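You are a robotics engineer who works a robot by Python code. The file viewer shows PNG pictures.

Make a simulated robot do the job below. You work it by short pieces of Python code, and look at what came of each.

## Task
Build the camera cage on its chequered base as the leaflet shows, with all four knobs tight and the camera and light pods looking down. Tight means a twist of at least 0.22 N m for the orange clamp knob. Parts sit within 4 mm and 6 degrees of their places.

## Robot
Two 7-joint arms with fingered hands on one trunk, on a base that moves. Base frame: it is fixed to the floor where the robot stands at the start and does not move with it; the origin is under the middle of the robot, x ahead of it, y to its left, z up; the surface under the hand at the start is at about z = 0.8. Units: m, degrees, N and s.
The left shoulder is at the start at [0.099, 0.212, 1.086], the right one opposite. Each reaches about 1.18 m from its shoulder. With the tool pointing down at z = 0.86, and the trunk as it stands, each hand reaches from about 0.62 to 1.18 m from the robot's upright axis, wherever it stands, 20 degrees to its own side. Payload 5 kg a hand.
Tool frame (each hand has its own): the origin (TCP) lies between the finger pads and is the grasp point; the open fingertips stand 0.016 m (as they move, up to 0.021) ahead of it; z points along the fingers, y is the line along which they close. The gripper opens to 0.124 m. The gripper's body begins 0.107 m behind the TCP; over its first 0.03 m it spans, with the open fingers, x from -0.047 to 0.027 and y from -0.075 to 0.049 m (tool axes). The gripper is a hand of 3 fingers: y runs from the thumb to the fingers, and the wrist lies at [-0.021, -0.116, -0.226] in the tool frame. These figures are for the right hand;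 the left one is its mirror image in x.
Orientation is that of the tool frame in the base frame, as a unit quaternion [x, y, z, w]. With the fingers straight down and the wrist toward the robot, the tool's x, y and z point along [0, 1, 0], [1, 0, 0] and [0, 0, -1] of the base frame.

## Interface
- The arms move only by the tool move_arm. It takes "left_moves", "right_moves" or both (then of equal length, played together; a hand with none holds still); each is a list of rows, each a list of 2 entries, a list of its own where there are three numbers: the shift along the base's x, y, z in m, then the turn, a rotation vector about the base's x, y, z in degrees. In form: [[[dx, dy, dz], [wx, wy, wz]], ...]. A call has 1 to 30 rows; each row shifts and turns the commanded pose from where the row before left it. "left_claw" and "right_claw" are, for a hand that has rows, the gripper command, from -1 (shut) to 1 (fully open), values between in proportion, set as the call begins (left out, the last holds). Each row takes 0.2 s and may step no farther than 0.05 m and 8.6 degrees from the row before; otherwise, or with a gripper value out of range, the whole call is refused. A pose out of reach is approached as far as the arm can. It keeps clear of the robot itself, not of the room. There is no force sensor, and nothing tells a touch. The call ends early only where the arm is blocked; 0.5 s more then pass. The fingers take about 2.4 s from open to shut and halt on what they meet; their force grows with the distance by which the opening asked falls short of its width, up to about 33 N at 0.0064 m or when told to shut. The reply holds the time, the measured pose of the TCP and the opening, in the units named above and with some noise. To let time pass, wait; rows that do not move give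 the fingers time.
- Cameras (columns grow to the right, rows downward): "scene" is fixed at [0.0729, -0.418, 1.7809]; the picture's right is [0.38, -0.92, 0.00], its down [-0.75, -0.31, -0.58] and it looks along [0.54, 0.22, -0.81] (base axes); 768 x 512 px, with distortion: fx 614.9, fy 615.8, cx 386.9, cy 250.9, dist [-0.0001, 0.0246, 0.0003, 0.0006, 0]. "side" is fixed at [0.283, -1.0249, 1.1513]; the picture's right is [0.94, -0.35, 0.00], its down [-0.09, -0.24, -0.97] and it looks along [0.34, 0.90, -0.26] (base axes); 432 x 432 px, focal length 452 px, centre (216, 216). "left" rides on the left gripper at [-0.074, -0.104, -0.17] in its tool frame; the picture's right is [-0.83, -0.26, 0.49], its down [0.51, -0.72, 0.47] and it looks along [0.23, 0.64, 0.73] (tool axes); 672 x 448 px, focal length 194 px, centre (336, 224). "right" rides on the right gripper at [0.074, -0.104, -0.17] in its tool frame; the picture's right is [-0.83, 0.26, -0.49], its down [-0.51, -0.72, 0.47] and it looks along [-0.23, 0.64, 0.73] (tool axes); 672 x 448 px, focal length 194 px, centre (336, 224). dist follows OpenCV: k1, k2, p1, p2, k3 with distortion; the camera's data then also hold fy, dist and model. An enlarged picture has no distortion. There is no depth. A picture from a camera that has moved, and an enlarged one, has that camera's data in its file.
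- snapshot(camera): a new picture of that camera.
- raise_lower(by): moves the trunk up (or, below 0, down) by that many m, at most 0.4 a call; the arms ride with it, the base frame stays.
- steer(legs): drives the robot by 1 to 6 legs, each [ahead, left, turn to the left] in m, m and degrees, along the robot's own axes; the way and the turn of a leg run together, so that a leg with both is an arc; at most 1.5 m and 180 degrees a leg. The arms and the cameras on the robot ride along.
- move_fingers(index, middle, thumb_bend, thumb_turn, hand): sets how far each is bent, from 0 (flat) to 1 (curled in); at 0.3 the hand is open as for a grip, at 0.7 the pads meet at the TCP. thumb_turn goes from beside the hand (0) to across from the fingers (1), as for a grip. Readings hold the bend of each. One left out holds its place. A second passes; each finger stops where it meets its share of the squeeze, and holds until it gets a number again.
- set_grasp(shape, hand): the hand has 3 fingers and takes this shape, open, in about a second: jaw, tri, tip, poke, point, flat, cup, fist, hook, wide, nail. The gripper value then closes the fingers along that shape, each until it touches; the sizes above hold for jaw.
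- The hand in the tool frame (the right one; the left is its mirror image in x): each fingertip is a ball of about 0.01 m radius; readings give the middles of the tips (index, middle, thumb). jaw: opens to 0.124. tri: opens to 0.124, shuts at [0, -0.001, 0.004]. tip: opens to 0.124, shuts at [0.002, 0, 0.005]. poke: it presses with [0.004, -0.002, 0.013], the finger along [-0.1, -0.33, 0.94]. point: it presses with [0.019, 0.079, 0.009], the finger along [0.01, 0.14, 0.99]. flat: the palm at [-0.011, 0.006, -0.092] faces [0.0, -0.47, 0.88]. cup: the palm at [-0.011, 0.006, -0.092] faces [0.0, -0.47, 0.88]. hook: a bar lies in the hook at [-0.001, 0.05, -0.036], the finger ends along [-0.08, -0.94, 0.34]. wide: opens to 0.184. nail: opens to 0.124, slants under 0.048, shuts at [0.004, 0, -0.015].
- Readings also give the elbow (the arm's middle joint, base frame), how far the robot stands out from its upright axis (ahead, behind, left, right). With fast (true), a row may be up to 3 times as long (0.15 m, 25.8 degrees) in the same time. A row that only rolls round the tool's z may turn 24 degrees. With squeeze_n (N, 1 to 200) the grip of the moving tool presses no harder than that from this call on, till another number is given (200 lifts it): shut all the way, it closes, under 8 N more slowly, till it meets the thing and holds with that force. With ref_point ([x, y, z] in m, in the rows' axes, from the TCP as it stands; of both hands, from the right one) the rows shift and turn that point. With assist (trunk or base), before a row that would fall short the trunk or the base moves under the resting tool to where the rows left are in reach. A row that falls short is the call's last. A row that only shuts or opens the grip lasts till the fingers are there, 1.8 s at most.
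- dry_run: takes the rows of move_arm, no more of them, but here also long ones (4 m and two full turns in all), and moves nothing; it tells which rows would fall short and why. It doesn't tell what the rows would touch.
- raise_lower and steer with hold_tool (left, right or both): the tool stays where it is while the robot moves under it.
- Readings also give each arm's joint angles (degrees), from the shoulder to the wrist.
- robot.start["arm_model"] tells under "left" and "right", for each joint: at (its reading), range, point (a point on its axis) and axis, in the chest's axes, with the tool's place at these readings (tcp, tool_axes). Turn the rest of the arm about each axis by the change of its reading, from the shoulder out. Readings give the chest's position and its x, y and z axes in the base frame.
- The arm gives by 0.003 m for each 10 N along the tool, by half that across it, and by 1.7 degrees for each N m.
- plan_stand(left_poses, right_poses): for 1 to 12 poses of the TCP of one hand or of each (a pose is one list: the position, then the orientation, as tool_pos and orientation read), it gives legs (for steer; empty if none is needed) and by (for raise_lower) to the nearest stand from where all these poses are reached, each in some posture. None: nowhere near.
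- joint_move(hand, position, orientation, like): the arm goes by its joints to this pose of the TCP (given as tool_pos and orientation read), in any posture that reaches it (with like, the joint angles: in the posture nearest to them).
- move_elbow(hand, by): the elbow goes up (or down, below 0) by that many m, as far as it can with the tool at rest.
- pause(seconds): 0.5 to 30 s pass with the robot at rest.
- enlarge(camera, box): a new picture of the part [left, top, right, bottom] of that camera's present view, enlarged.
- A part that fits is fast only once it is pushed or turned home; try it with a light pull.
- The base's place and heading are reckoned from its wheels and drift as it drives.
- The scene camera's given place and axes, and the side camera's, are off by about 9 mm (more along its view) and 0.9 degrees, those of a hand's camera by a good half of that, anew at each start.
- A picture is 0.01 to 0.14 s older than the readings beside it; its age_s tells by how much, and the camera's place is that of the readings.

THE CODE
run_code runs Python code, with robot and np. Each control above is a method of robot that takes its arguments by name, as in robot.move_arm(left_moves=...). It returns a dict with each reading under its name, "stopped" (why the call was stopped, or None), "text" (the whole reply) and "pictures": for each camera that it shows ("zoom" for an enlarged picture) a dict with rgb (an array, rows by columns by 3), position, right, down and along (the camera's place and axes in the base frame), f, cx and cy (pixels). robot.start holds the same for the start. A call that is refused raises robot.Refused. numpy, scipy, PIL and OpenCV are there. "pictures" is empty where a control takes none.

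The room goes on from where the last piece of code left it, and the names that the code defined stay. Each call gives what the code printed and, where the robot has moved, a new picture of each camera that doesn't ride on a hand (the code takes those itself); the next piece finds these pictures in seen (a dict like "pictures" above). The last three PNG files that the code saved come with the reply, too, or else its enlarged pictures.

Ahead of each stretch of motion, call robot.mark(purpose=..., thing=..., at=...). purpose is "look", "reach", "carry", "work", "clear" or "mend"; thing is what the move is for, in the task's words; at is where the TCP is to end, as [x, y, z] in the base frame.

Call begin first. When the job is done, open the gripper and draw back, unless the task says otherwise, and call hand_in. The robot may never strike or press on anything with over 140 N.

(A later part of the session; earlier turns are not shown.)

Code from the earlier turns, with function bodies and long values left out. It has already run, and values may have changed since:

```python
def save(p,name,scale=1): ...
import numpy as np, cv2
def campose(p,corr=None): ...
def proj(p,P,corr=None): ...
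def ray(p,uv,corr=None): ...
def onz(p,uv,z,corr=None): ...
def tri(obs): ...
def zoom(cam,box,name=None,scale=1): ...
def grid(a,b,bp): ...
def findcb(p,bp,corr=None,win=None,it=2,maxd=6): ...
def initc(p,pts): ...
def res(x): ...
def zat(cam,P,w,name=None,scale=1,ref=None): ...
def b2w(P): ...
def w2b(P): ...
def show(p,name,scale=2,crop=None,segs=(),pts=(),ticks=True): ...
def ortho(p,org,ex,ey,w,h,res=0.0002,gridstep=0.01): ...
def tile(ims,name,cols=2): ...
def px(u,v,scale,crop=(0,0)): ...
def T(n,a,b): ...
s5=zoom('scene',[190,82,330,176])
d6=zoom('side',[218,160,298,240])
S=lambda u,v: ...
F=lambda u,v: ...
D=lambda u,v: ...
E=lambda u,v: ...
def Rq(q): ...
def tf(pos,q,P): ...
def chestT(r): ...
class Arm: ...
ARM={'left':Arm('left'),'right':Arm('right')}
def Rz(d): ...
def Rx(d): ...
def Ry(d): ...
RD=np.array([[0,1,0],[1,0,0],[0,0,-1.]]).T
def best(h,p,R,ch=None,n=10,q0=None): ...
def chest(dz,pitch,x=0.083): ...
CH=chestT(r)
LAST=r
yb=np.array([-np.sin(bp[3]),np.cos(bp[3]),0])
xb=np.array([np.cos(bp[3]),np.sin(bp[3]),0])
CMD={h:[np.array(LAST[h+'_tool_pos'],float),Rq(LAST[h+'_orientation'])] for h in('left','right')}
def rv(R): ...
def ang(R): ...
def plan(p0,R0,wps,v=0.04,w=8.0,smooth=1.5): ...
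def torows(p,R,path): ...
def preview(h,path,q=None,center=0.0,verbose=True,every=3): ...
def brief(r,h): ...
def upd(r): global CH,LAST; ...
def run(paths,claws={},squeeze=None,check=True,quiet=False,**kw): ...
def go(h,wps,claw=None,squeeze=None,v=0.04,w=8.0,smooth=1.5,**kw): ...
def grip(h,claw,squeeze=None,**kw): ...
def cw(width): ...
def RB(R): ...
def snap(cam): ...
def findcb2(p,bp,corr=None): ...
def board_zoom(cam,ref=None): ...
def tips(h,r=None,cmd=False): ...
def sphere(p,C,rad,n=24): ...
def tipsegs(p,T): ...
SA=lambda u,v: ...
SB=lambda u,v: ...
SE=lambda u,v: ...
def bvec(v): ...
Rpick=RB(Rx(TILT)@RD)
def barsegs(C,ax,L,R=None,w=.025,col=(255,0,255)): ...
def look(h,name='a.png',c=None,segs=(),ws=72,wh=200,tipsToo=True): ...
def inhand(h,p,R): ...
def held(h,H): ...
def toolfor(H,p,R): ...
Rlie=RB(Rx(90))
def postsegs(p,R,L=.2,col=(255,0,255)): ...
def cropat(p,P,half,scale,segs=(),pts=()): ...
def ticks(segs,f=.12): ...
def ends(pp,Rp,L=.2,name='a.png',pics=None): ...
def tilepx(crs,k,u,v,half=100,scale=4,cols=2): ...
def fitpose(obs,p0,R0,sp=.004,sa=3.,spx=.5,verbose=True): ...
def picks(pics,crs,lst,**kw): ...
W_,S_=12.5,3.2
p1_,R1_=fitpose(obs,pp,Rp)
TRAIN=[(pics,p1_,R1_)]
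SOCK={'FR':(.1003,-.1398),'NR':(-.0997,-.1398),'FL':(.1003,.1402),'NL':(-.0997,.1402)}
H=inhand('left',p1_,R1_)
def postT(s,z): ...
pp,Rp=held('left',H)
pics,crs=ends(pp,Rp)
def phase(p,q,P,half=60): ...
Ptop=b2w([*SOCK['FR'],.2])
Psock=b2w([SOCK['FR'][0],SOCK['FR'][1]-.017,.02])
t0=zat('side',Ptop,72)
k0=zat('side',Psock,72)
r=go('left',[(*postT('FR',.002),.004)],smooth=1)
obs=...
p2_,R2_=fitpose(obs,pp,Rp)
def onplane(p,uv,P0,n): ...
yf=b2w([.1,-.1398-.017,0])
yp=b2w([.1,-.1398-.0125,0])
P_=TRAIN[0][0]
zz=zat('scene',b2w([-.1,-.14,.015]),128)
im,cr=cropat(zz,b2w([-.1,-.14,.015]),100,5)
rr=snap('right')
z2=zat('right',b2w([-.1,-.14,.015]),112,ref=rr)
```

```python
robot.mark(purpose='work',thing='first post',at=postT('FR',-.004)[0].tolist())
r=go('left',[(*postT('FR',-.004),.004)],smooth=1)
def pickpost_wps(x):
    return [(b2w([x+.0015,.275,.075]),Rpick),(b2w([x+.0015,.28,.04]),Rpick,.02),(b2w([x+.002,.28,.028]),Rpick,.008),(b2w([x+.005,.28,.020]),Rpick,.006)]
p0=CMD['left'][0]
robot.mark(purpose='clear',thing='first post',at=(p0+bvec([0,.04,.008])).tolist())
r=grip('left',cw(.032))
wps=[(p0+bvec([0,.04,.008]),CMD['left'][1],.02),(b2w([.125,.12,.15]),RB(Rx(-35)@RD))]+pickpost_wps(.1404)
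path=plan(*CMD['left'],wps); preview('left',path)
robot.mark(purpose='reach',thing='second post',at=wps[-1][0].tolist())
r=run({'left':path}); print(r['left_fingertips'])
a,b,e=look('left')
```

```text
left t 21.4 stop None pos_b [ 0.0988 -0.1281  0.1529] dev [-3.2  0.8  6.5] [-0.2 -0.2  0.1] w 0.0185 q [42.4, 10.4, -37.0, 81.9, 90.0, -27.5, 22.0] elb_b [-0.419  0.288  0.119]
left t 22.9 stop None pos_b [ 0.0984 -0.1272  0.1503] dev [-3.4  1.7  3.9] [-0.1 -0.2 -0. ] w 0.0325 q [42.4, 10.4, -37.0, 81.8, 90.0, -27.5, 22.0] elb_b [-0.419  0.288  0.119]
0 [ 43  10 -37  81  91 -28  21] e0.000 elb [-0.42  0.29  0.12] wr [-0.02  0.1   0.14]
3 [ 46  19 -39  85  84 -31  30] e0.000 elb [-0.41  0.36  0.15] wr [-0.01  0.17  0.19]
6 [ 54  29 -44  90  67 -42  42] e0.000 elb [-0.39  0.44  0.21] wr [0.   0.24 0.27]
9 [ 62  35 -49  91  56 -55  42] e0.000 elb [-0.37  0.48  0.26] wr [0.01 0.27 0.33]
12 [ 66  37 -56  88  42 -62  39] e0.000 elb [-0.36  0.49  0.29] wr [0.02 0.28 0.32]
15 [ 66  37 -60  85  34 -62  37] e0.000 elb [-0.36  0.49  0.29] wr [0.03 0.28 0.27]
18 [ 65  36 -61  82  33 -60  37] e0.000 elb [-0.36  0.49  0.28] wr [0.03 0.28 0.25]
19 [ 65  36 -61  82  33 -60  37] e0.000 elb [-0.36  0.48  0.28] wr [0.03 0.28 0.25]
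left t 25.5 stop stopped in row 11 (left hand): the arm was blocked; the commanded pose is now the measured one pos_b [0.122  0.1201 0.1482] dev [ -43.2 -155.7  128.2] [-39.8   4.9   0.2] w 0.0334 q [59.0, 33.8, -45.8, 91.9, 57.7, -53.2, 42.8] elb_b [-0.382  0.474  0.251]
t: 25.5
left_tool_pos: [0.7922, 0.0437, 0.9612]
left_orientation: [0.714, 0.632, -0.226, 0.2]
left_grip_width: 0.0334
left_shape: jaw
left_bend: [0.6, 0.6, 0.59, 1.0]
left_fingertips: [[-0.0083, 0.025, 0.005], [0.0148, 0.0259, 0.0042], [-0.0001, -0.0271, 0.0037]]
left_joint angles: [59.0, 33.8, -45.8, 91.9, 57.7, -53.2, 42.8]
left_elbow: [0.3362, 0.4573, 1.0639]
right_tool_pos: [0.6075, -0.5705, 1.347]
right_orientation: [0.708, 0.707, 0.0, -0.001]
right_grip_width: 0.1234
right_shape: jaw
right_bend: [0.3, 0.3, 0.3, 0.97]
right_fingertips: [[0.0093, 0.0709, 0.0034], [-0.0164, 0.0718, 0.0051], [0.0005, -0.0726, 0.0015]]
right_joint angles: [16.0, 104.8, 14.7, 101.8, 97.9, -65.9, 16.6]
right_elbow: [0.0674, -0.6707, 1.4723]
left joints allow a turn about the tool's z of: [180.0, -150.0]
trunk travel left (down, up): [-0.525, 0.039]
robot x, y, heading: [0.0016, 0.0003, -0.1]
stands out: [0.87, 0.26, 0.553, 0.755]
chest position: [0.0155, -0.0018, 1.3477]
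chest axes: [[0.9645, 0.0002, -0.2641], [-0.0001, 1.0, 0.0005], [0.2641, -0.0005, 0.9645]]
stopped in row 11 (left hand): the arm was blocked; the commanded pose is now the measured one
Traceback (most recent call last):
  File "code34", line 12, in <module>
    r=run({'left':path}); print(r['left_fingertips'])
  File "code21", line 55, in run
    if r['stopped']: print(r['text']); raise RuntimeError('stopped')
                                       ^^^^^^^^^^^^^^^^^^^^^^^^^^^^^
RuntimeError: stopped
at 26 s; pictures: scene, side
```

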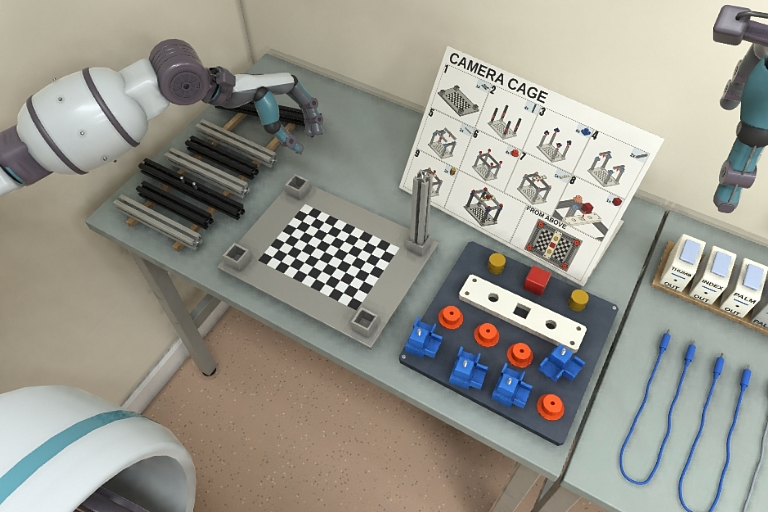

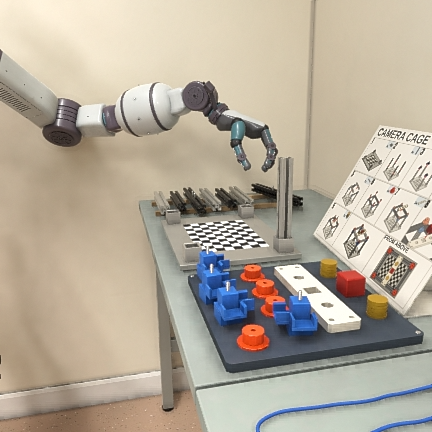

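```python
DEV0={'left':np.array([-.0026,.0008,.0036]),'right':np.array([-.0026,.0008,.0036])}
def rezero(h): CMD[h]=[np.array(LAST[h+'_tool_pos'])-DEV0[h],Rq(LAST[h+'_orientation'])]
rezero('left')
def swivel(h,q,dz):
    a=ARM[h]; p,R,P,Ax=a.fk(q,CH,True); z0=P[3][2]
    for _ in range(400):
        pp,Rt,P,Ax=a.fk(q,CH,True); err=z0+dz-P[3][2]
        if abs(err)<.002: break
        J=np.vstack([np.cross(Ax,pp-P).T,Ax.T]); n=np.linalg.svd(J)[2][-1]
        g=(a.fk(q+n*1e-3,CH,True)[2][3][2]-P[3][2])
        q,e=a.ik(p,R,q+n*np.sign(g*err)*.015,CH,n=5)
    return q
q0=np.radians(LAST['left_joint angles'])
def seqprev(h,q,start,legs):
    cur=start
    for n,wps in legs:
        path=plan(*cur,wps); ys=[];ms=[]
        for p,R in path:
            q,e=ARM[h].ik(p,R,q,CH,n=12); P=ARM[h].fk(q,CH,True)[2]; ys.append(w2b(P[3])[1]); ms.append(ARM[h].marg(q))
        print('  ',n,'max elb y %.2f'%max(ys),'min marg %d'%min(ms),np.round(np.degrees(q)).astype(int),'elb',np.round(w2b(P[3]),2)); cur=path[-1]
    return q
for dz in(-.08,-.12,-.16):
    q=swivel('left',q0,dz); print(dz,np.round(np.degrees(q)),w2b(ARM['left'].fk(q,CH,True)[2][3]))
    seqprev('left',q,CMD['left'],[('b5',pickpost_wps(.1404)),('NR',[postT('NR',.04)]),('b3',pickpost_wps(.0404)),('FL',[postT('FL',.04)]),('b0',pickpost_wps(-.11)),('NL',[postT('NL',.04)])])
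```

```text
-0.08 [ 49.  21. -25.  92.  48. -67.  31.] [-0.3951  0.3818  0.171 ]
   b5 max elb y 0.43 min marg 43 [ 53  27 -38  82  24 -66  23] elb [-0.39  0.42  0.2 ]
   NR max elb y 0.43 min marg 29 [ 17   8 -25 114  62 -40  39] elb [-0.61  0.25  0.05]
   b3 max elb y 0.48 min marg 27 [ 43  34 -36  99  22 -71  28] elb [-0.47  0.47  0.18]
   FL max elb y 0.47 min marg 39 [ 39  17  -8  82  96 -56  15] elb [-0.45  0.35  0.12]
   b0 max elb y 0.53 min marg 20 [ 28  45 -33 120  19 -73  37] elb [-0.59  0.53  0.19]
   NL max elb y 0.54 min marg 23 [ 15  34 -10 111 105 -42  19] elb [-0.65  0.45  0.13]
-0.12 [ 44.   6.  -7.  92.  37. -78.  18.] [-0.3946  0.2671  0.1308]
   b5 max elb y 0.35 min marg 29 [ 47  16 -20  82  14 -71   9] elb [-0.4   0.34  0.15]
   NR max elb y 0.34 min marg 9 [ 10 -14  -9 114  58 -61  23] elb [-0.64  0.07  0.06]
   b3 max elb y 0.38 min marg 10 [ 35  21 -18  99  14 -76  12] elb [-0.48  0.37  0.12]
   FL max elb y 0.37 min marg 24 [ 39   1  11  82  78 -73  14] elb [-0.43  0.24  0.11]
   b0 max elb y 0.42 min marg 20 [ 18  28 -15 120  14 -79  17] elb [-0.62  0.41  0.1 ]
   NL max elb y 0.41 min marg 23 [ 15   7  11 111  85 -71  22] elb [-0.62  0.26  0.06]
-0.16 [ 44.  -0.  -1.  92.  32. -82.  13.] [-0.3904  0.2208  0.1273]
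   b5 max elb y 0.31 min marg 23 [ 45  11 -13  82  10 -72   3] elb [-0.4   0.31  0.14]
   NR max elb y 0.31 min marg 0 [  9 -23  -3 114  55 -69  17] elb [-0.64  0.01  0.09]
   b3 max elb y 0.33 min marg 1 [ 34  15 -12  99  11 -77   6] elb [-0.49  0.33  0.1 ]
   FL max elb y 0.33 min marg 18 [ 41  -5  19  82  71 -79  12] elb [-0.41  0.19  0.11]
   b0 max elb y 0.36 min marg 19 [ 17  20  -9 120  11 -81   9] elb [-0.62  0.36  0.08]
   NL max elb y 0.35 min marg 21 [ 18  -2  18 111  79 -81  20] elb [-0.6   0.19  0.05]
at 26 s; pictures: none, as the robot has not moved
```

```python
_run=run
def elbow_max(h,path,q=None):
    a=ARM[h]; q=np.radians(LAST[h+'_joint angles']) if q is None else q; m=-9
    for p,R in path:
        q,e=a.ik(p,R,q,CH,n=12); P=w2b(a.fk(q,CH,True)[2]); m=max(m,P[3][1],P[4][1],P[5][1])
    return m
def run(paths,*args,ymax=.435,**kw):
    if 'left' in paths:
        m=elbow_max('left',paths['left'])
        if m>ymax: raise RuntimeError('left elbow would come to %.3f, too near the wall'%m)
    return _run(paths,*args,**kw)
robot.mark(purpose='mend',thing='second post',at=CMD['left'][0].tolist())
r=robot.move_elbow(hand='left',by=-0.10); upd(r); brief(r,'left'); print(r['stands out'])
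wps=pickpost_wps(.1404); path=plan(*CMD['left'],wps); print(elbow_max('left',path))
```

```text
left t 27.1 stop None pos_b [0.1218 0.1201 0.1487] dev [-2.8  0.8  4.1] [-0.1  0.1 -0.1] w 0.0334 q [46.5, 15.2, -17.4, 91.9, 44.2, -71.5, 26.3] elb_b [-0.397  0.339  0.148]
[0.87, 0.26, 0.408, 0.754]
0.4040632205635995
at 27 s; pictures: scene, side
```

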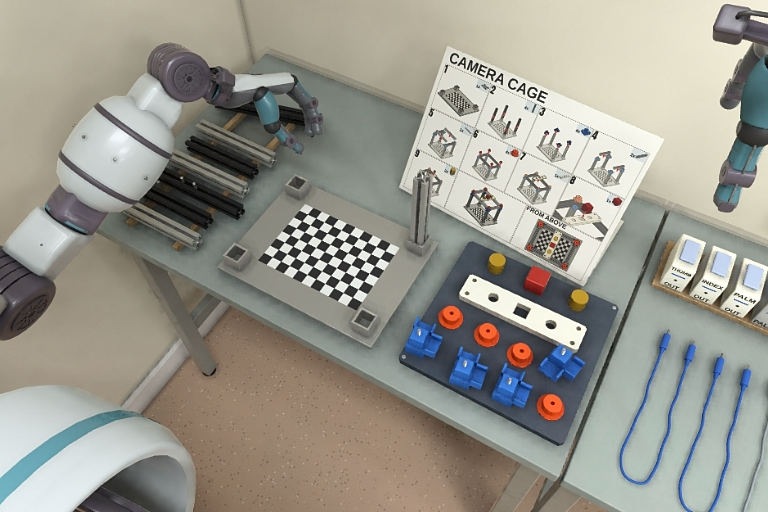

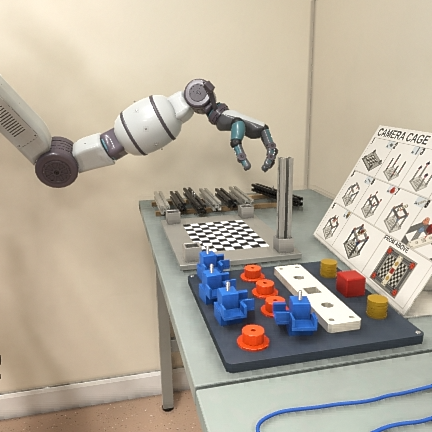

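```python
s5=zoom('scene',[180,82,335,185])
ortho(s5,b2w([.18,.3306,.024]),-yb,xb,.32,.24,.00025).save('a.png')
d6=zoom('side',[218,160,310,252]); show(d6,'b.png',2.5,crop=(0,50,432,300))
```

```text
at 27 s; pictures: a.png, b.png
```

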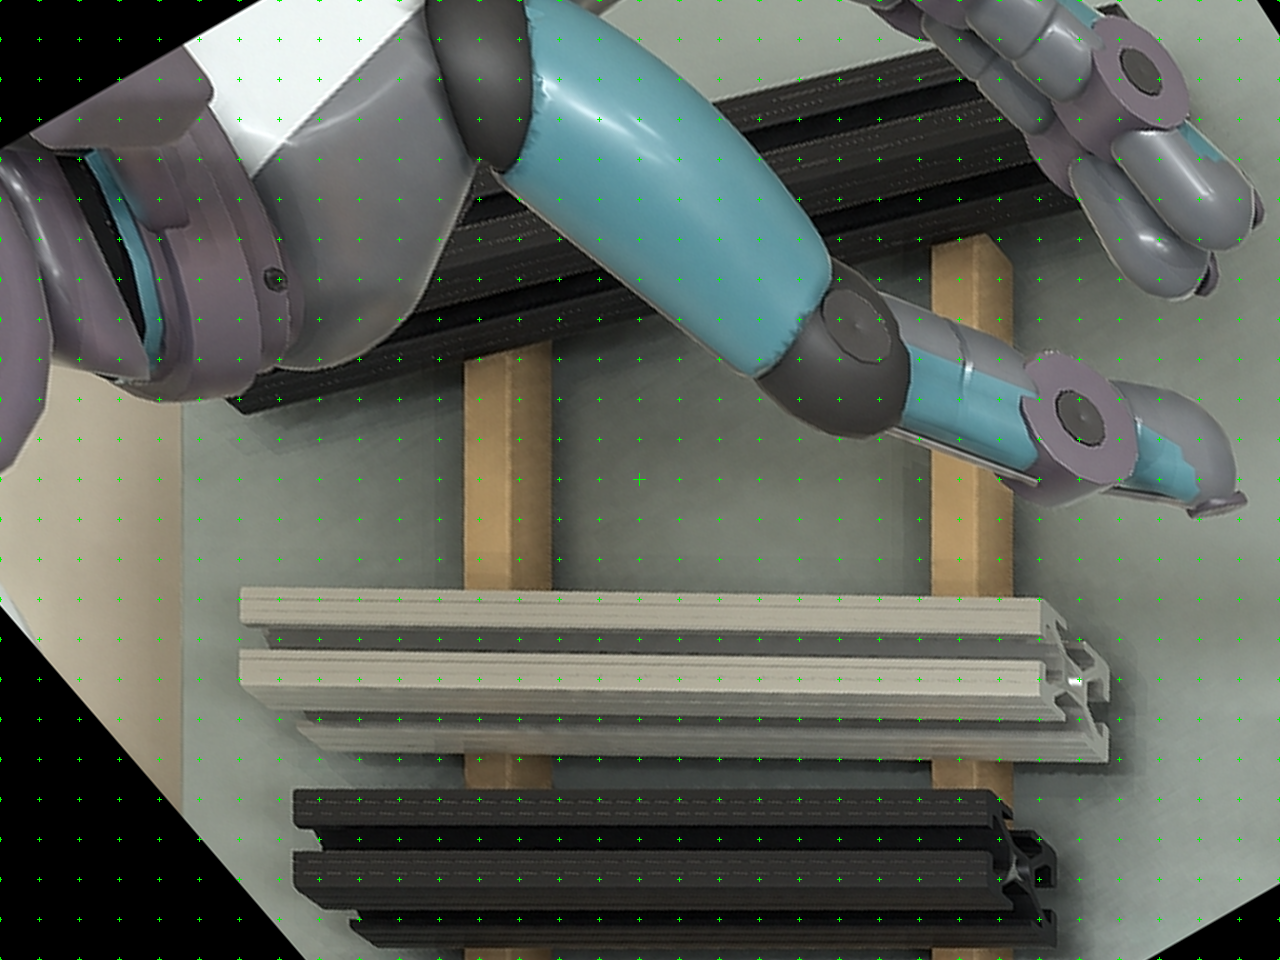

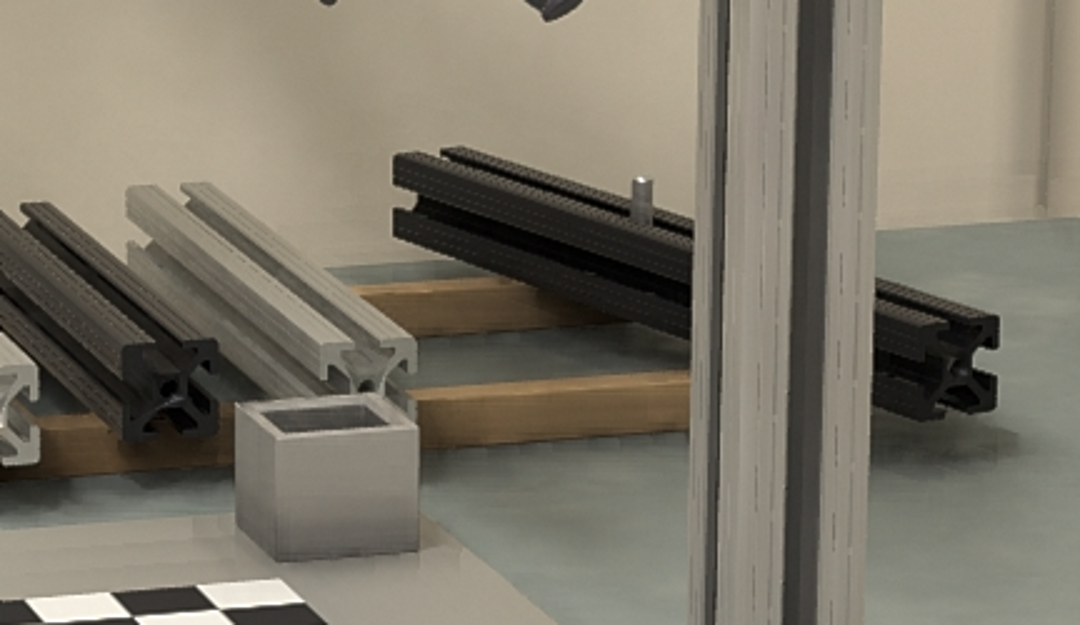

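```python
wps=pickpost_wps(.1395)
robot.mark(purpose='reach',thing='second post',at=wps[-1][0].tolist())
r=go('left',wps); print(r['left_fingertips'])
r=grip('left',-1); print(r['left_fingertips'])
H=inhand('left',b2w([.1395+.004,.4306,.0115]),Rlie); pp,Rp=held('left',H)
a,b,e=look('left',segs=ticks(postsegs(pp,Rp)))
```

```text
left t 29.8 stop None pos_b [0.1414 0.2801 0.0242] dev [-3.1  0.5  4.2] [-0.1 -0.   0. ] w 0.0334 q [49.9, 23.4, -30.7, 83.2, 20.1, -69.3, 17.7] elb_b [-0.394  0.398  0.181]
[[-0.0083, 0.025, 0.005], [0.0148, 0.0259, 0.0042], [-0.0001, -0.0271, 0.0037]]
left t 31.1 stop None pos_b [0.1409 0.2804 0.0243] dev [-3.5  0.8  4.3] [-0.1 -0.   0. ] w 0.0193 q [49.9, 23.4, -30.7, 83.3, 20.1, -69.3, 17.8] elb_b [-0.396  0.399  0.179]
[[-0.0081, 0.0139, 0.005], [0.0148, 0.0147, 0.0046], [0.0006, -0.025, 0.0029]]
at 31 s; pictures: scene, side, a.png
```

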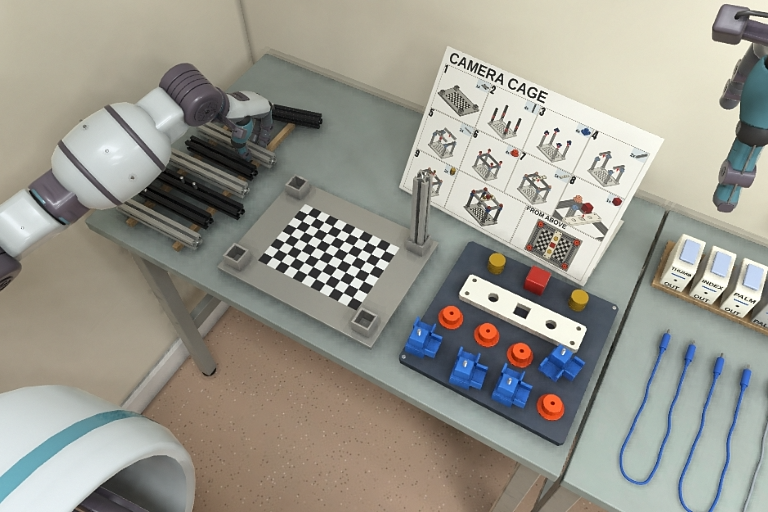

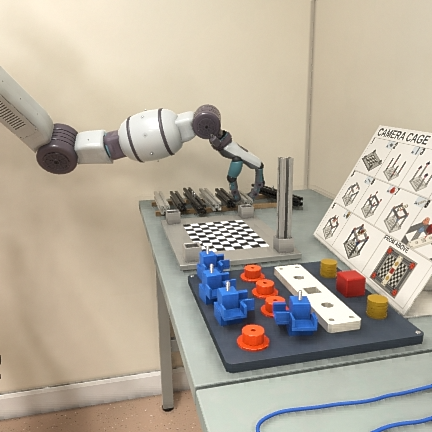

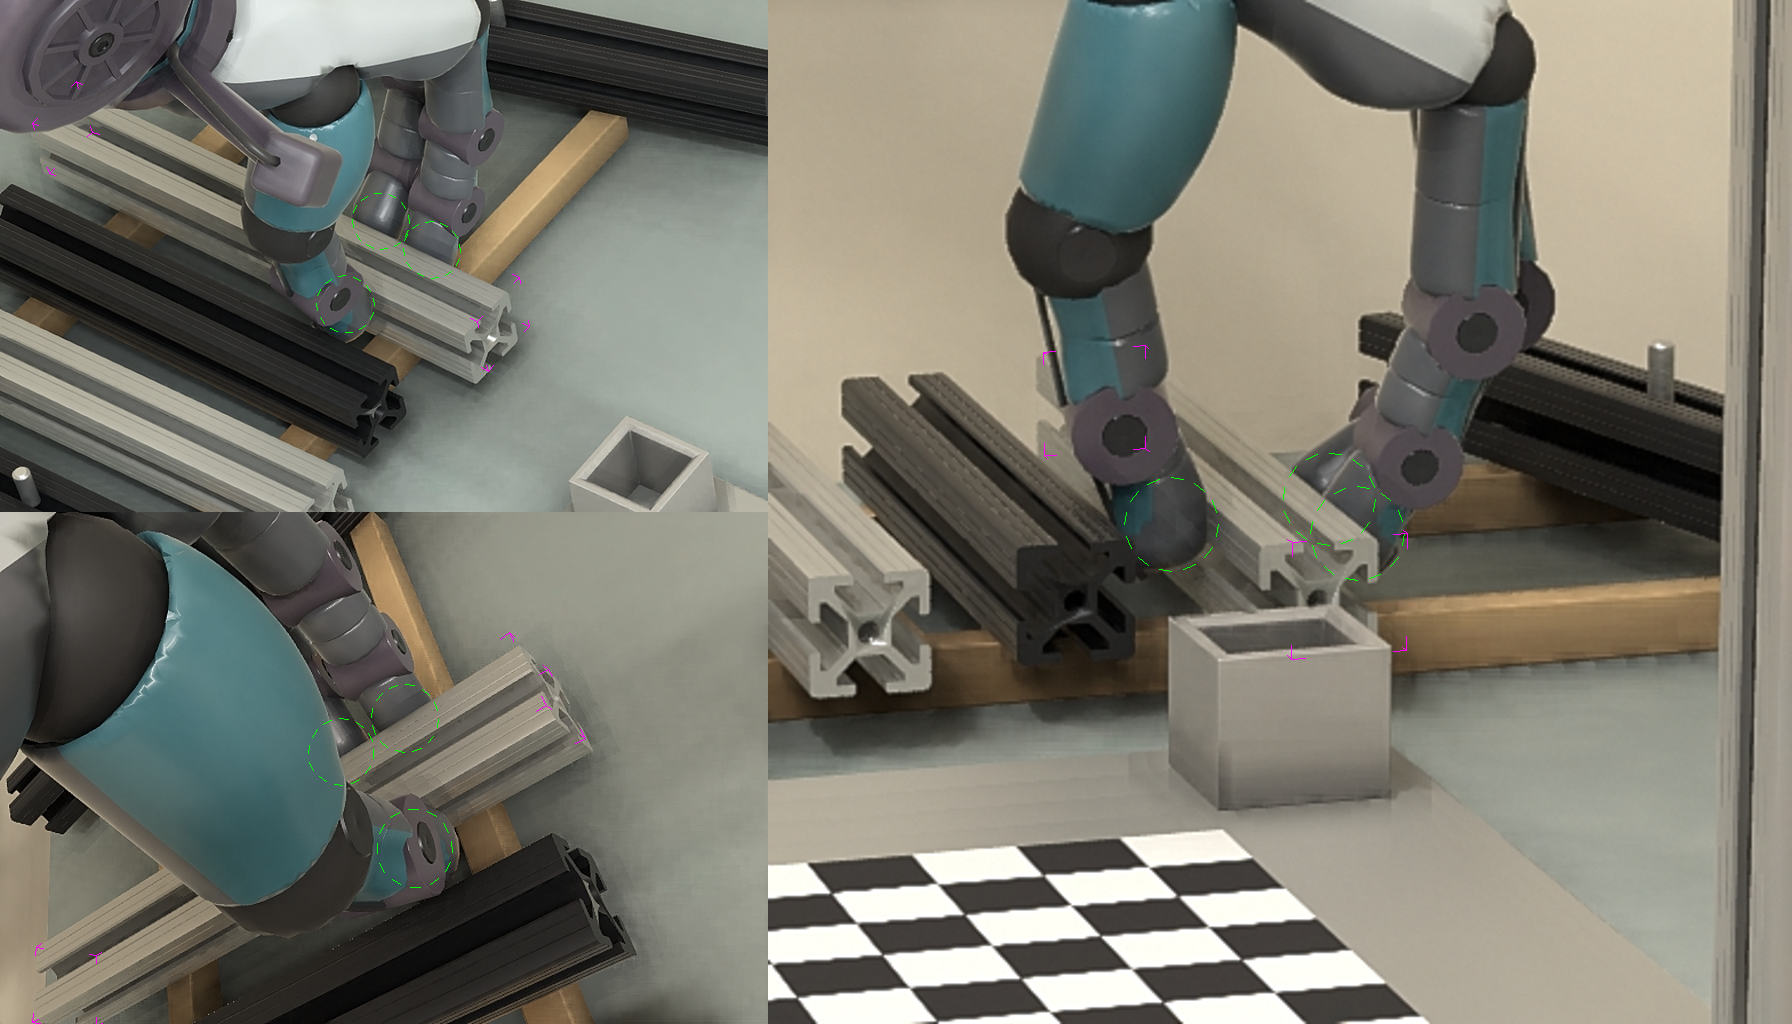

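```python
Hn=(np.array([0.1493,0,0.0236]),inhand('left',[0,0,0],Rlie)[1])
def Hpost():
    t=np.array(LAST['left_fingertips']); y=((t[0,1]*2+t[1,1])/3+t[2,1])/2
    return (Hn[0]+[0,y,0],Hn[1])
H=(Hn[0]+[0,-.002,0],Hn[1])
pT,RT=postT('NR',.042); p0=CMD['left'][0]
wps=[(p0+bvec([0,-.005,.055]),Rpick,.025),(b2w([.07,.12,.19]),RB(Rx(-35)@RD)),(pT+bvec([.01,.03,.025]),RT),(pT,RT,.02)]
path=plan(*CMD['left'],wps); print(elbow_max('left',path)); print(min(w2b(p+R@H[0])[2] for p,R in path[2:-3]))
robot.mark(purpose='carry',thing='second post',at=pT.tolist())
r=run({'left':path}); print(r['left_fingertips'])
H=Hpost(); pp,Rp=held('left',H); pics,crs=ends(pp,Rp)
```

```text
0.401747733132063
0.0599635399798486
left t 35.1 stop None pos_b [-0.1005 -0.1312  0.1963] dev [-3.  -1.5  3.5] [-0.1  0.1  0.3] w 0.0148 q [19.2, 11.6, -29.2, 114.9, 60.0, -36.5, 44.3] elb_b [-0.599  0.28   0.061]
[[-0.0114, 0.0137, 0.0052], [0.0155, 0.0152, 0.0056], [-0.0002, -0.0246, 0.0024]]
at 35 s; pictures: scene, side, a.png
```

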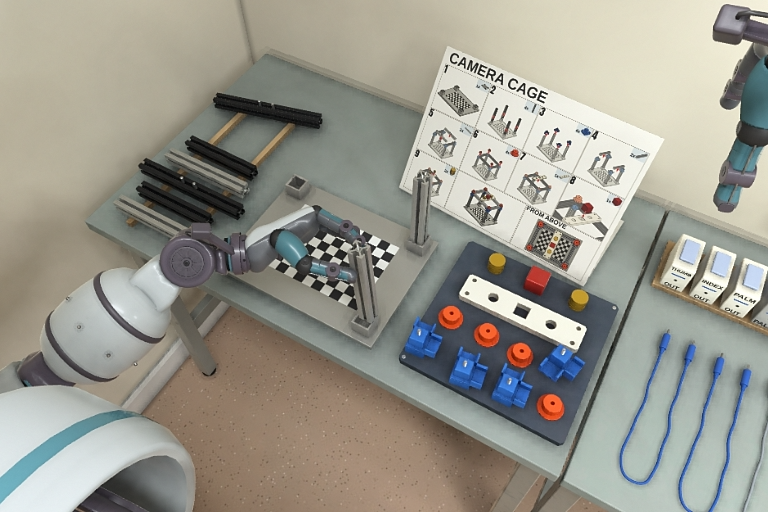

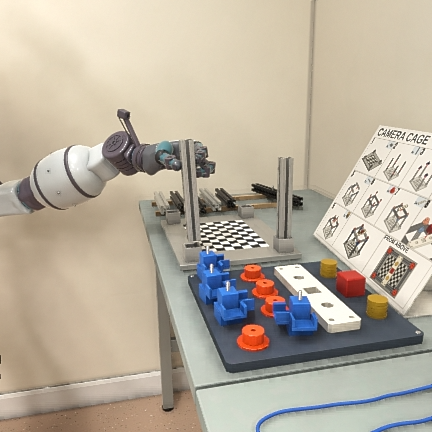

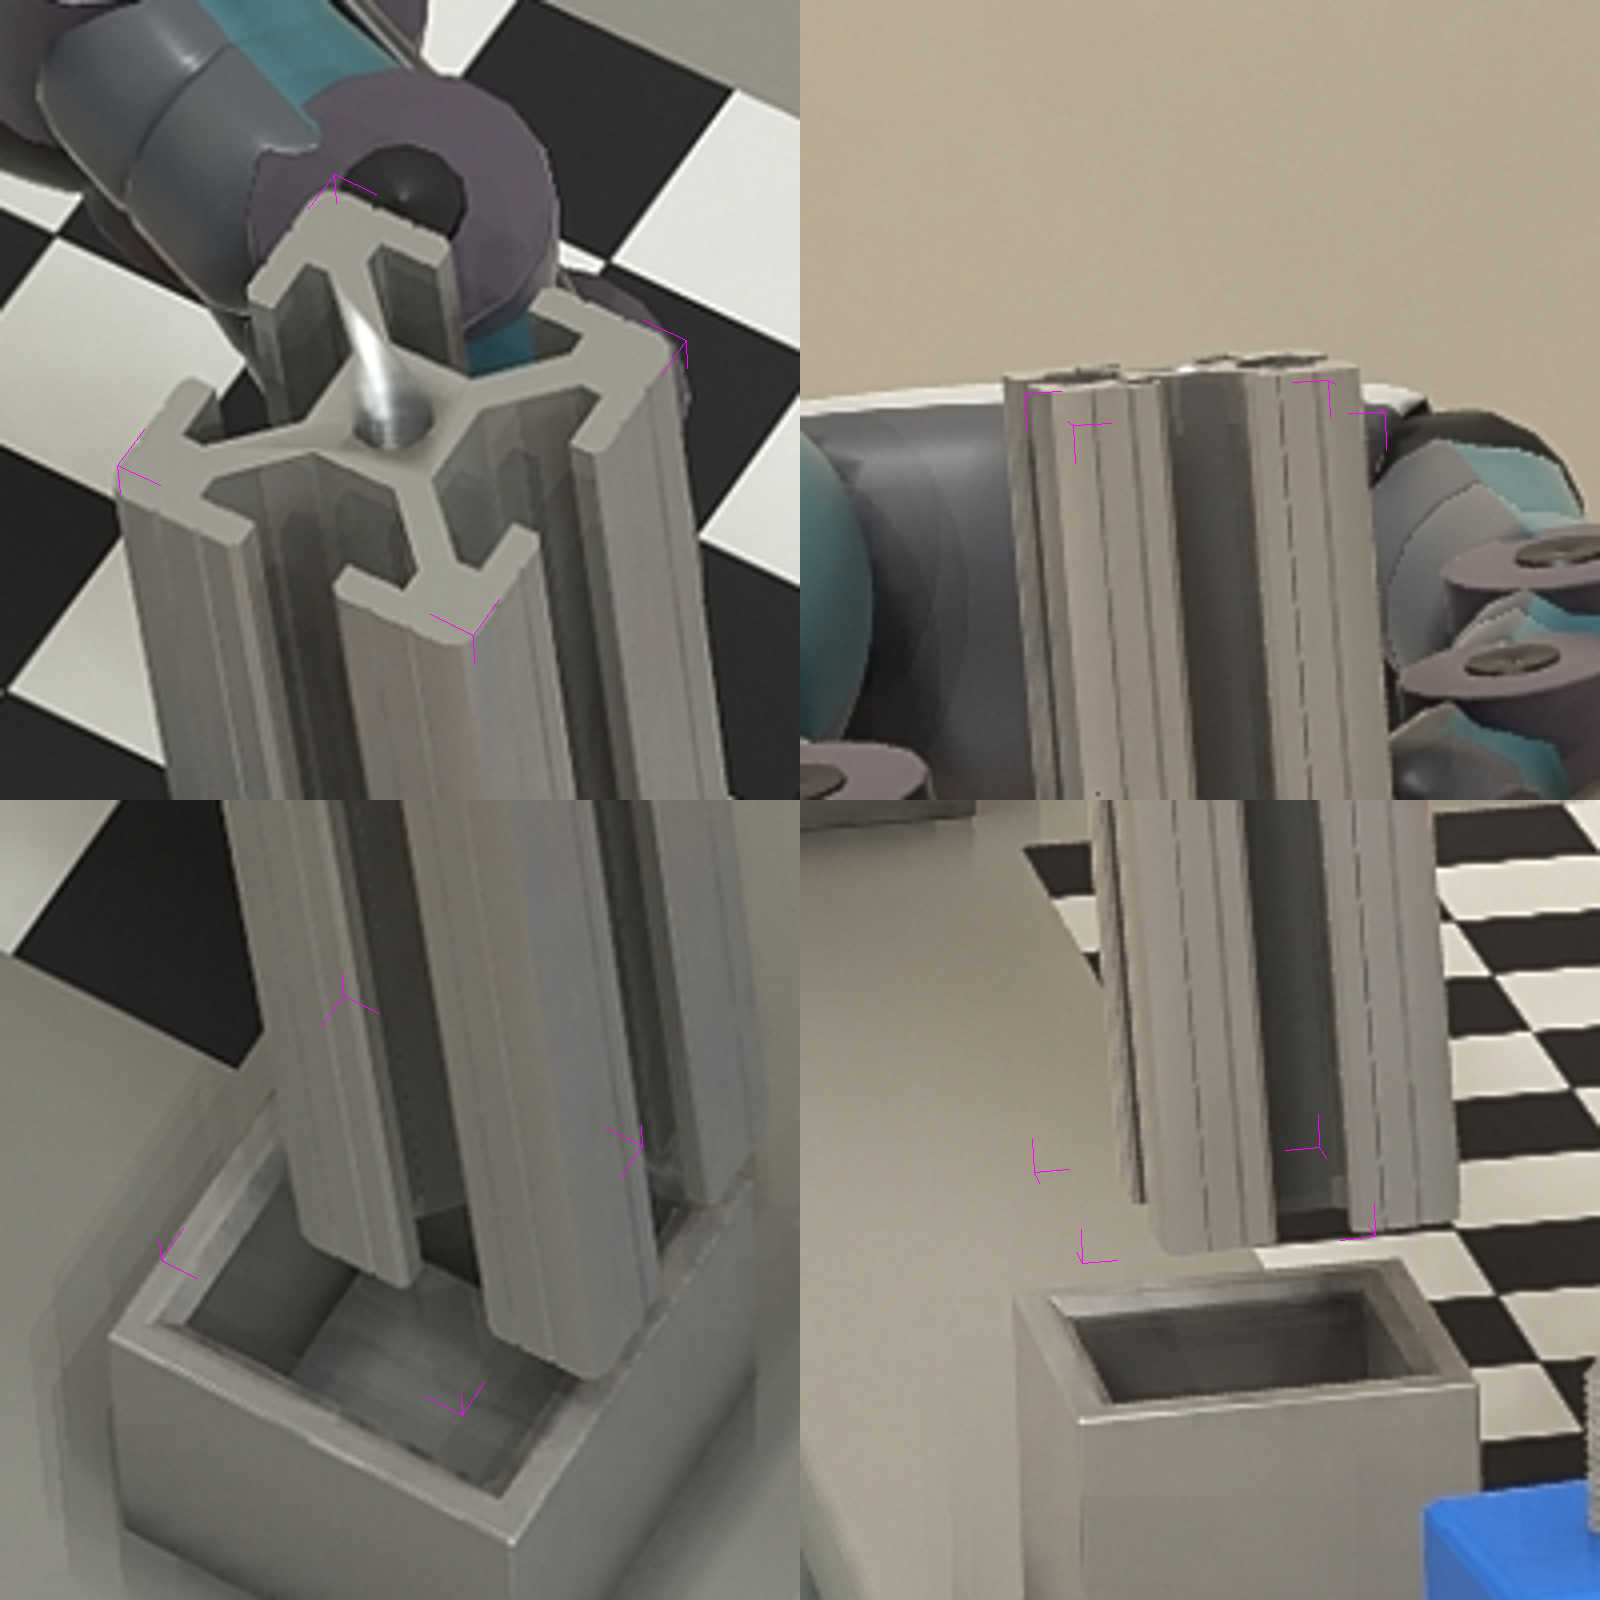

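```python
obs=picks(pics,crs,[(0,(-W_,S_,200),237,548),(0,(-W_,-S_,200),333,593),(0,(-S_,-W_,200),540,535),(0,(S_,-W_,200),593,453),(0,(W_,-S_,200),551,286),(0,(W_,S_,200),450,239),(0,(S_,W_,200),247,292),(0,(-S_,W_,200),193,376),
 (1,(-S_,-W_,200),1165,384),(1,(S_,-W_,200),1247,375),(2,(-W_,S_,0),404,1289),(2,(-W_,-S_,0),489,1331),(2,(-S_,-W_,0),661,1281),(2,(S_,-W_,0),710,1208),(3,(-S_,-W_,0),1274,1244),(3,(S_,-W_,0),1352,1232)])
p1_,R1_=fitpose(obs,pp,Rp,sp=.01,sa=6); print(w2b(p1_),w2b(p1_+R1_[:,2]*.2))
print('socket',[w2b(tri([(pics[2],tilepx(crs,2,*a_)),(pics[3],tilepx(crs,3,*b_))])[0]) for a_,b_ in [((108,1335),(1015,1295)),((514,1544),(1082,1421))]])
TRAIN.append((pics,p1_,R1_))
```

```text
shift_b mm [ 5.69 -7.74  2.73] rot_b [-1.95 -2.33  0.27] res px [1.1 1.3 1.4 1.6 1.7 1.5 1.3 1.1 1.4 2.2 1.  1.2 0.8 0.4 0.5 0.6]
[-0.0972 -0.1475  0.0447] [-0.1053 -0.1407  0.2444]
socket [array([-0.1169, -0.1231,  0.0296]), array([-0.1168, -0.1571,  0.0297])]
at 35 s; pictures: none, as the robot has not moved
```

```python
H=inhand('left',p1_,R1_)
robot.mark(purpose='carry',thing='second post',at=postT('NR',0)[0].tolist())
r=go('left',[(*postT('NR',.035),.006)]); print(r['left_fingertips'])
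pp,Rp=held('left',H); pics,crs=ends(pp,Rp)
```

```text
left t 36.1 stop None pos_b [-0.0964 -0.1267  0.1874] dev [-2.3  0.2  3.9] [-0.3 -0.2  0.1] w 0.0148 q [19.7, 11.8, -28.8, 114.7, 58.4, -38.9, 46.5] elb_b [-0.594  0.281  0.062]
[[-0.0114, 0.0137, 0.0052], [0.0155, 0.0152, 0.0056], [-0.0002, -0.0246, 0.0024]]
at 36 s; pictures: scene, side, a.png
```

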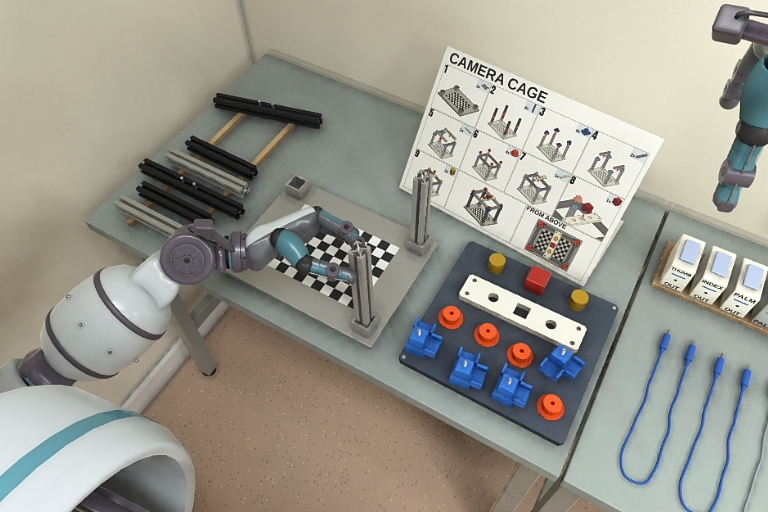

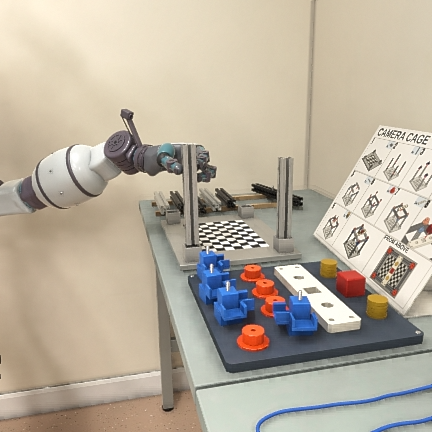

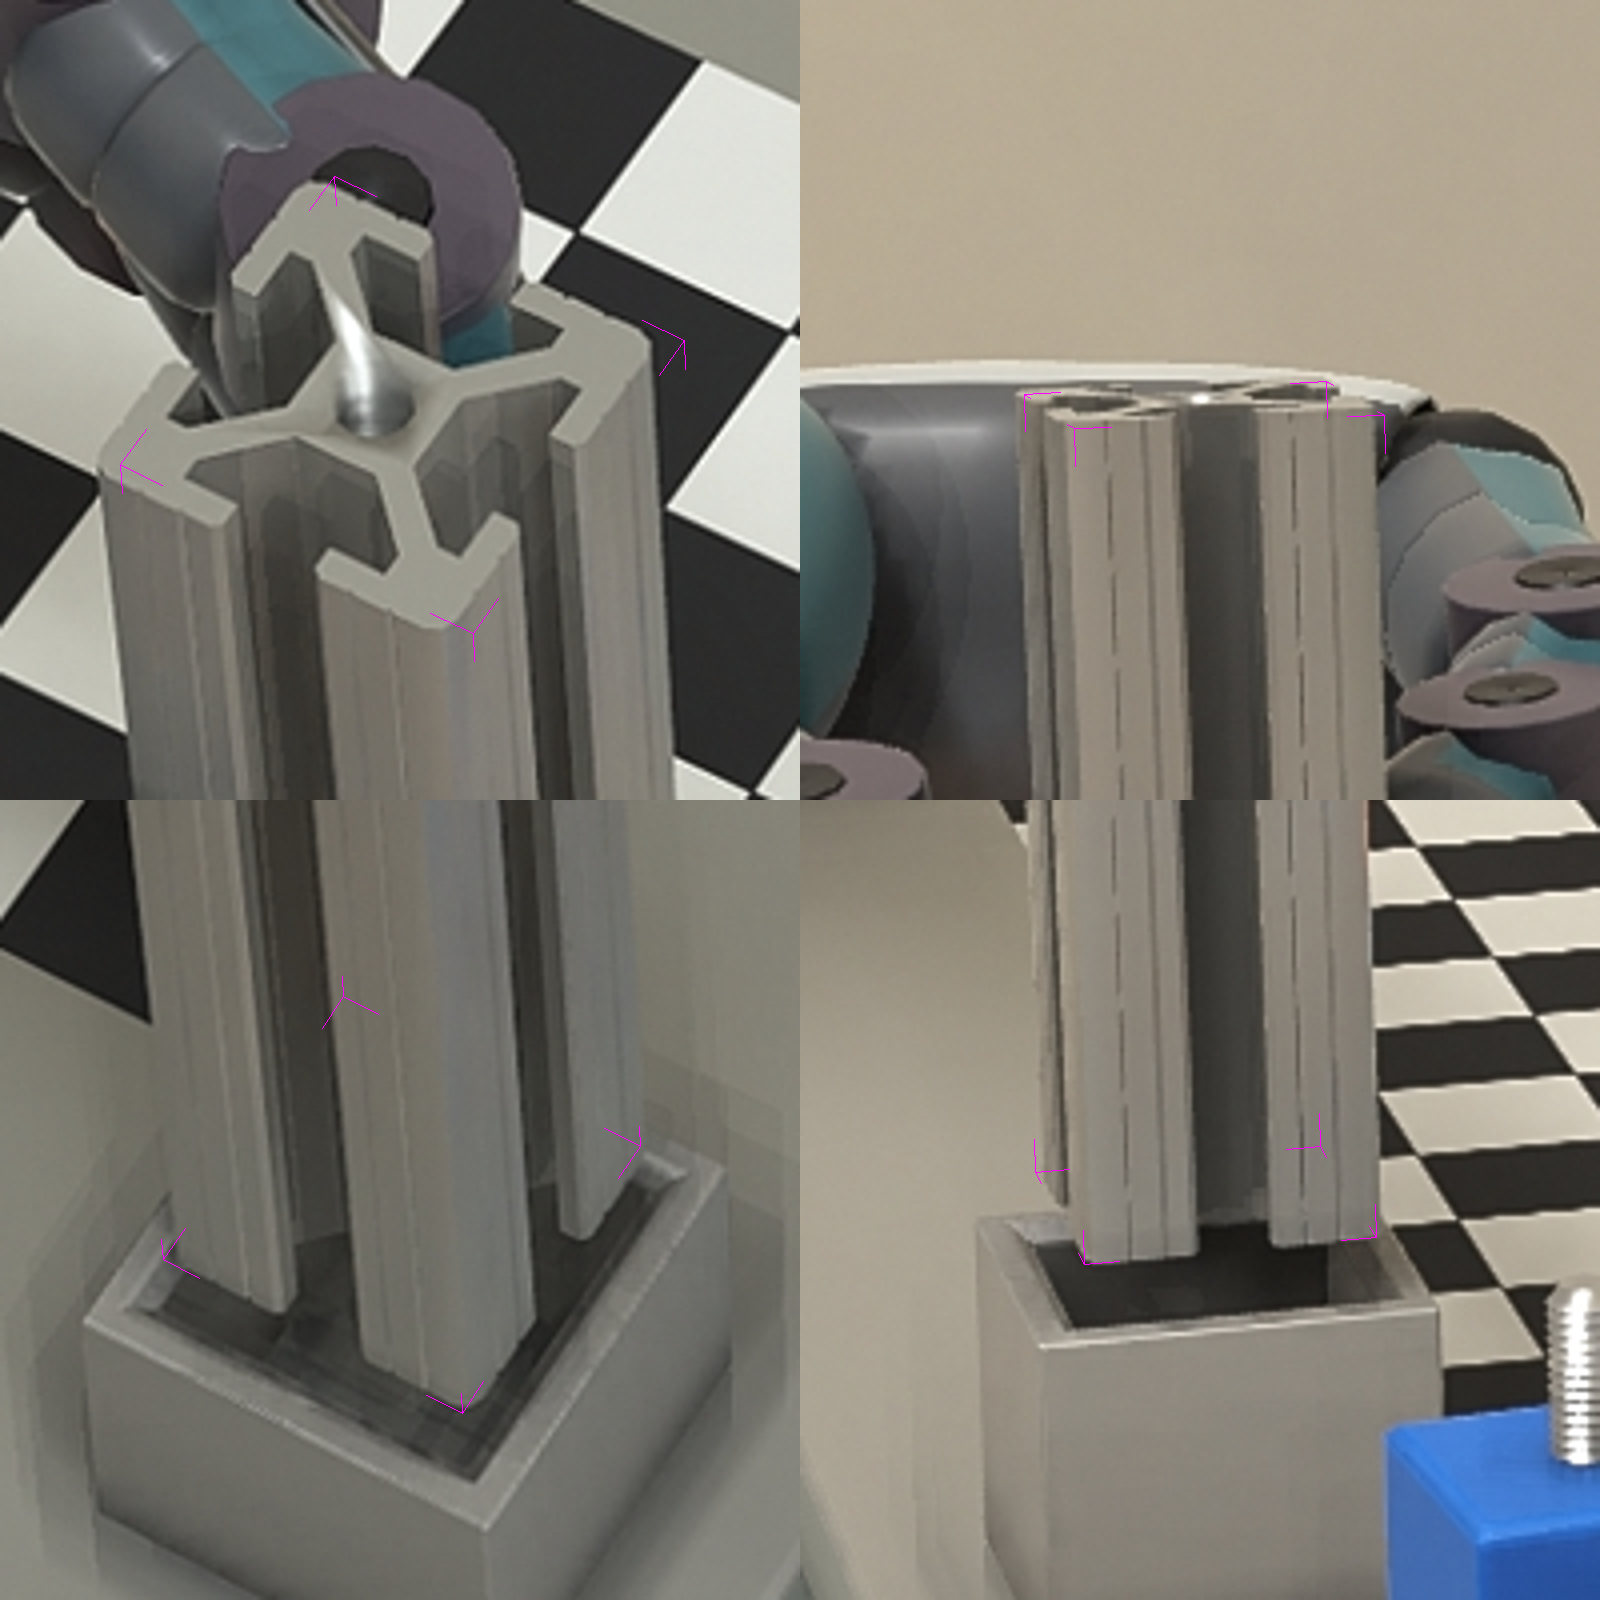

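```python
robot.mark(purpose='carry',thing='second post',at=postT('NR',0)[0].tolist())
def postT2(s,z,d=(0,0,0),Rd=np.eye(3)): return toolfor(H,b2w(np.array([*SOCK[s],z])+d),RB(Rd))
r=go('left',[(*postT2('NR',.024,Rd=Rx(.3)),.005),(*postT2('NR',-.004,Rd=Rx(.3)),.007)]); print(r['left_fingertips'])
def topcheck(s,name='a.png'):
    p=b2w([*SOCK[s],0]); pics=[zat('scene',p+[0,0,.2],128),zat('side',p+[0,0,.2],72)]
    cr=[cropat(q,p+[0,0,.2],100,4,segs=ticks(postsegs(p,RB(np.eye(3))))) for q in pics]; tile([c[0] for c in cr],name); return pics,[c[1] for c in cr]
pics,crs=topcheck('NR')
q=np.radians(LAST['left_joint angles']); p0=CMD['left'][0]
wps=[(p0+bvec([0,.04,.008]),CMD['left'][1],.02),(b2w([-.02,.12,.15]),RB(Rx(-35)@RD))]+pickpost_wps(.0404)
preview('left',plan(*CMD['left'],wps))
```

```text
left t 38.1 stop None pos_b [-0.0994 -0.1268  0.1553] dev [-5.1  1.3 10.7] [-0.5 -0.6  0.3] w 0.0138 q [19.0, 13.0, -30.1, 111.6, 62.3, -35.3, 41.6] elb_b [-0.602  0.287  0.063]
[[-0.0163, 0.0087, 0.0038], [0.0154, 0.0161, 0.0052], [-0.0022, -0.0253, 0.0032]]
0 [ 20  14 -30 110  64 -35  41] e0.000 elb [-0.6   0.3   0.06] wr [-0.21  0.11  0.16]
3 [ 22  20 -27 113  62 -42  44] e0.000 elb [-0.58  0.35  0.08] wr [-0.19  0.17  0.2 ]
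6 [ 31  29 -26 115  53 -56  47] e0.000 elb [-0.53  0.43  0.13] wr [-0.16  0.24  0.28]
9 [ 40  35 -30 113  45 -67  43] e0.000 elb [-0.49  0.48  0.18] wr [-0.13  0.27  0.33]
12 [ 47  38 -37 107  33 -73  36] e0.000 elb [-0.46  0.5   0.21] wr [-0.09  0.28  0.32]
15 [ 47  38 -41 101  25 -72  33] e0.000 elb [-0.46  0.5   0.21] wr [-0.07  0.28  0.27]
18 [ 47  37 -42  99  24 -69  33] e0.000 elb [-0.46  0.49  0.21] wr [-0.07  0.28  0.25]
19 [ 47  37 -42  99  24 -69  33] e0.000 elb [-0.46  0.49  0.21] wr [-0.07  0.28  0.25]
at 38 s; pictures: scene, side, a.png
```

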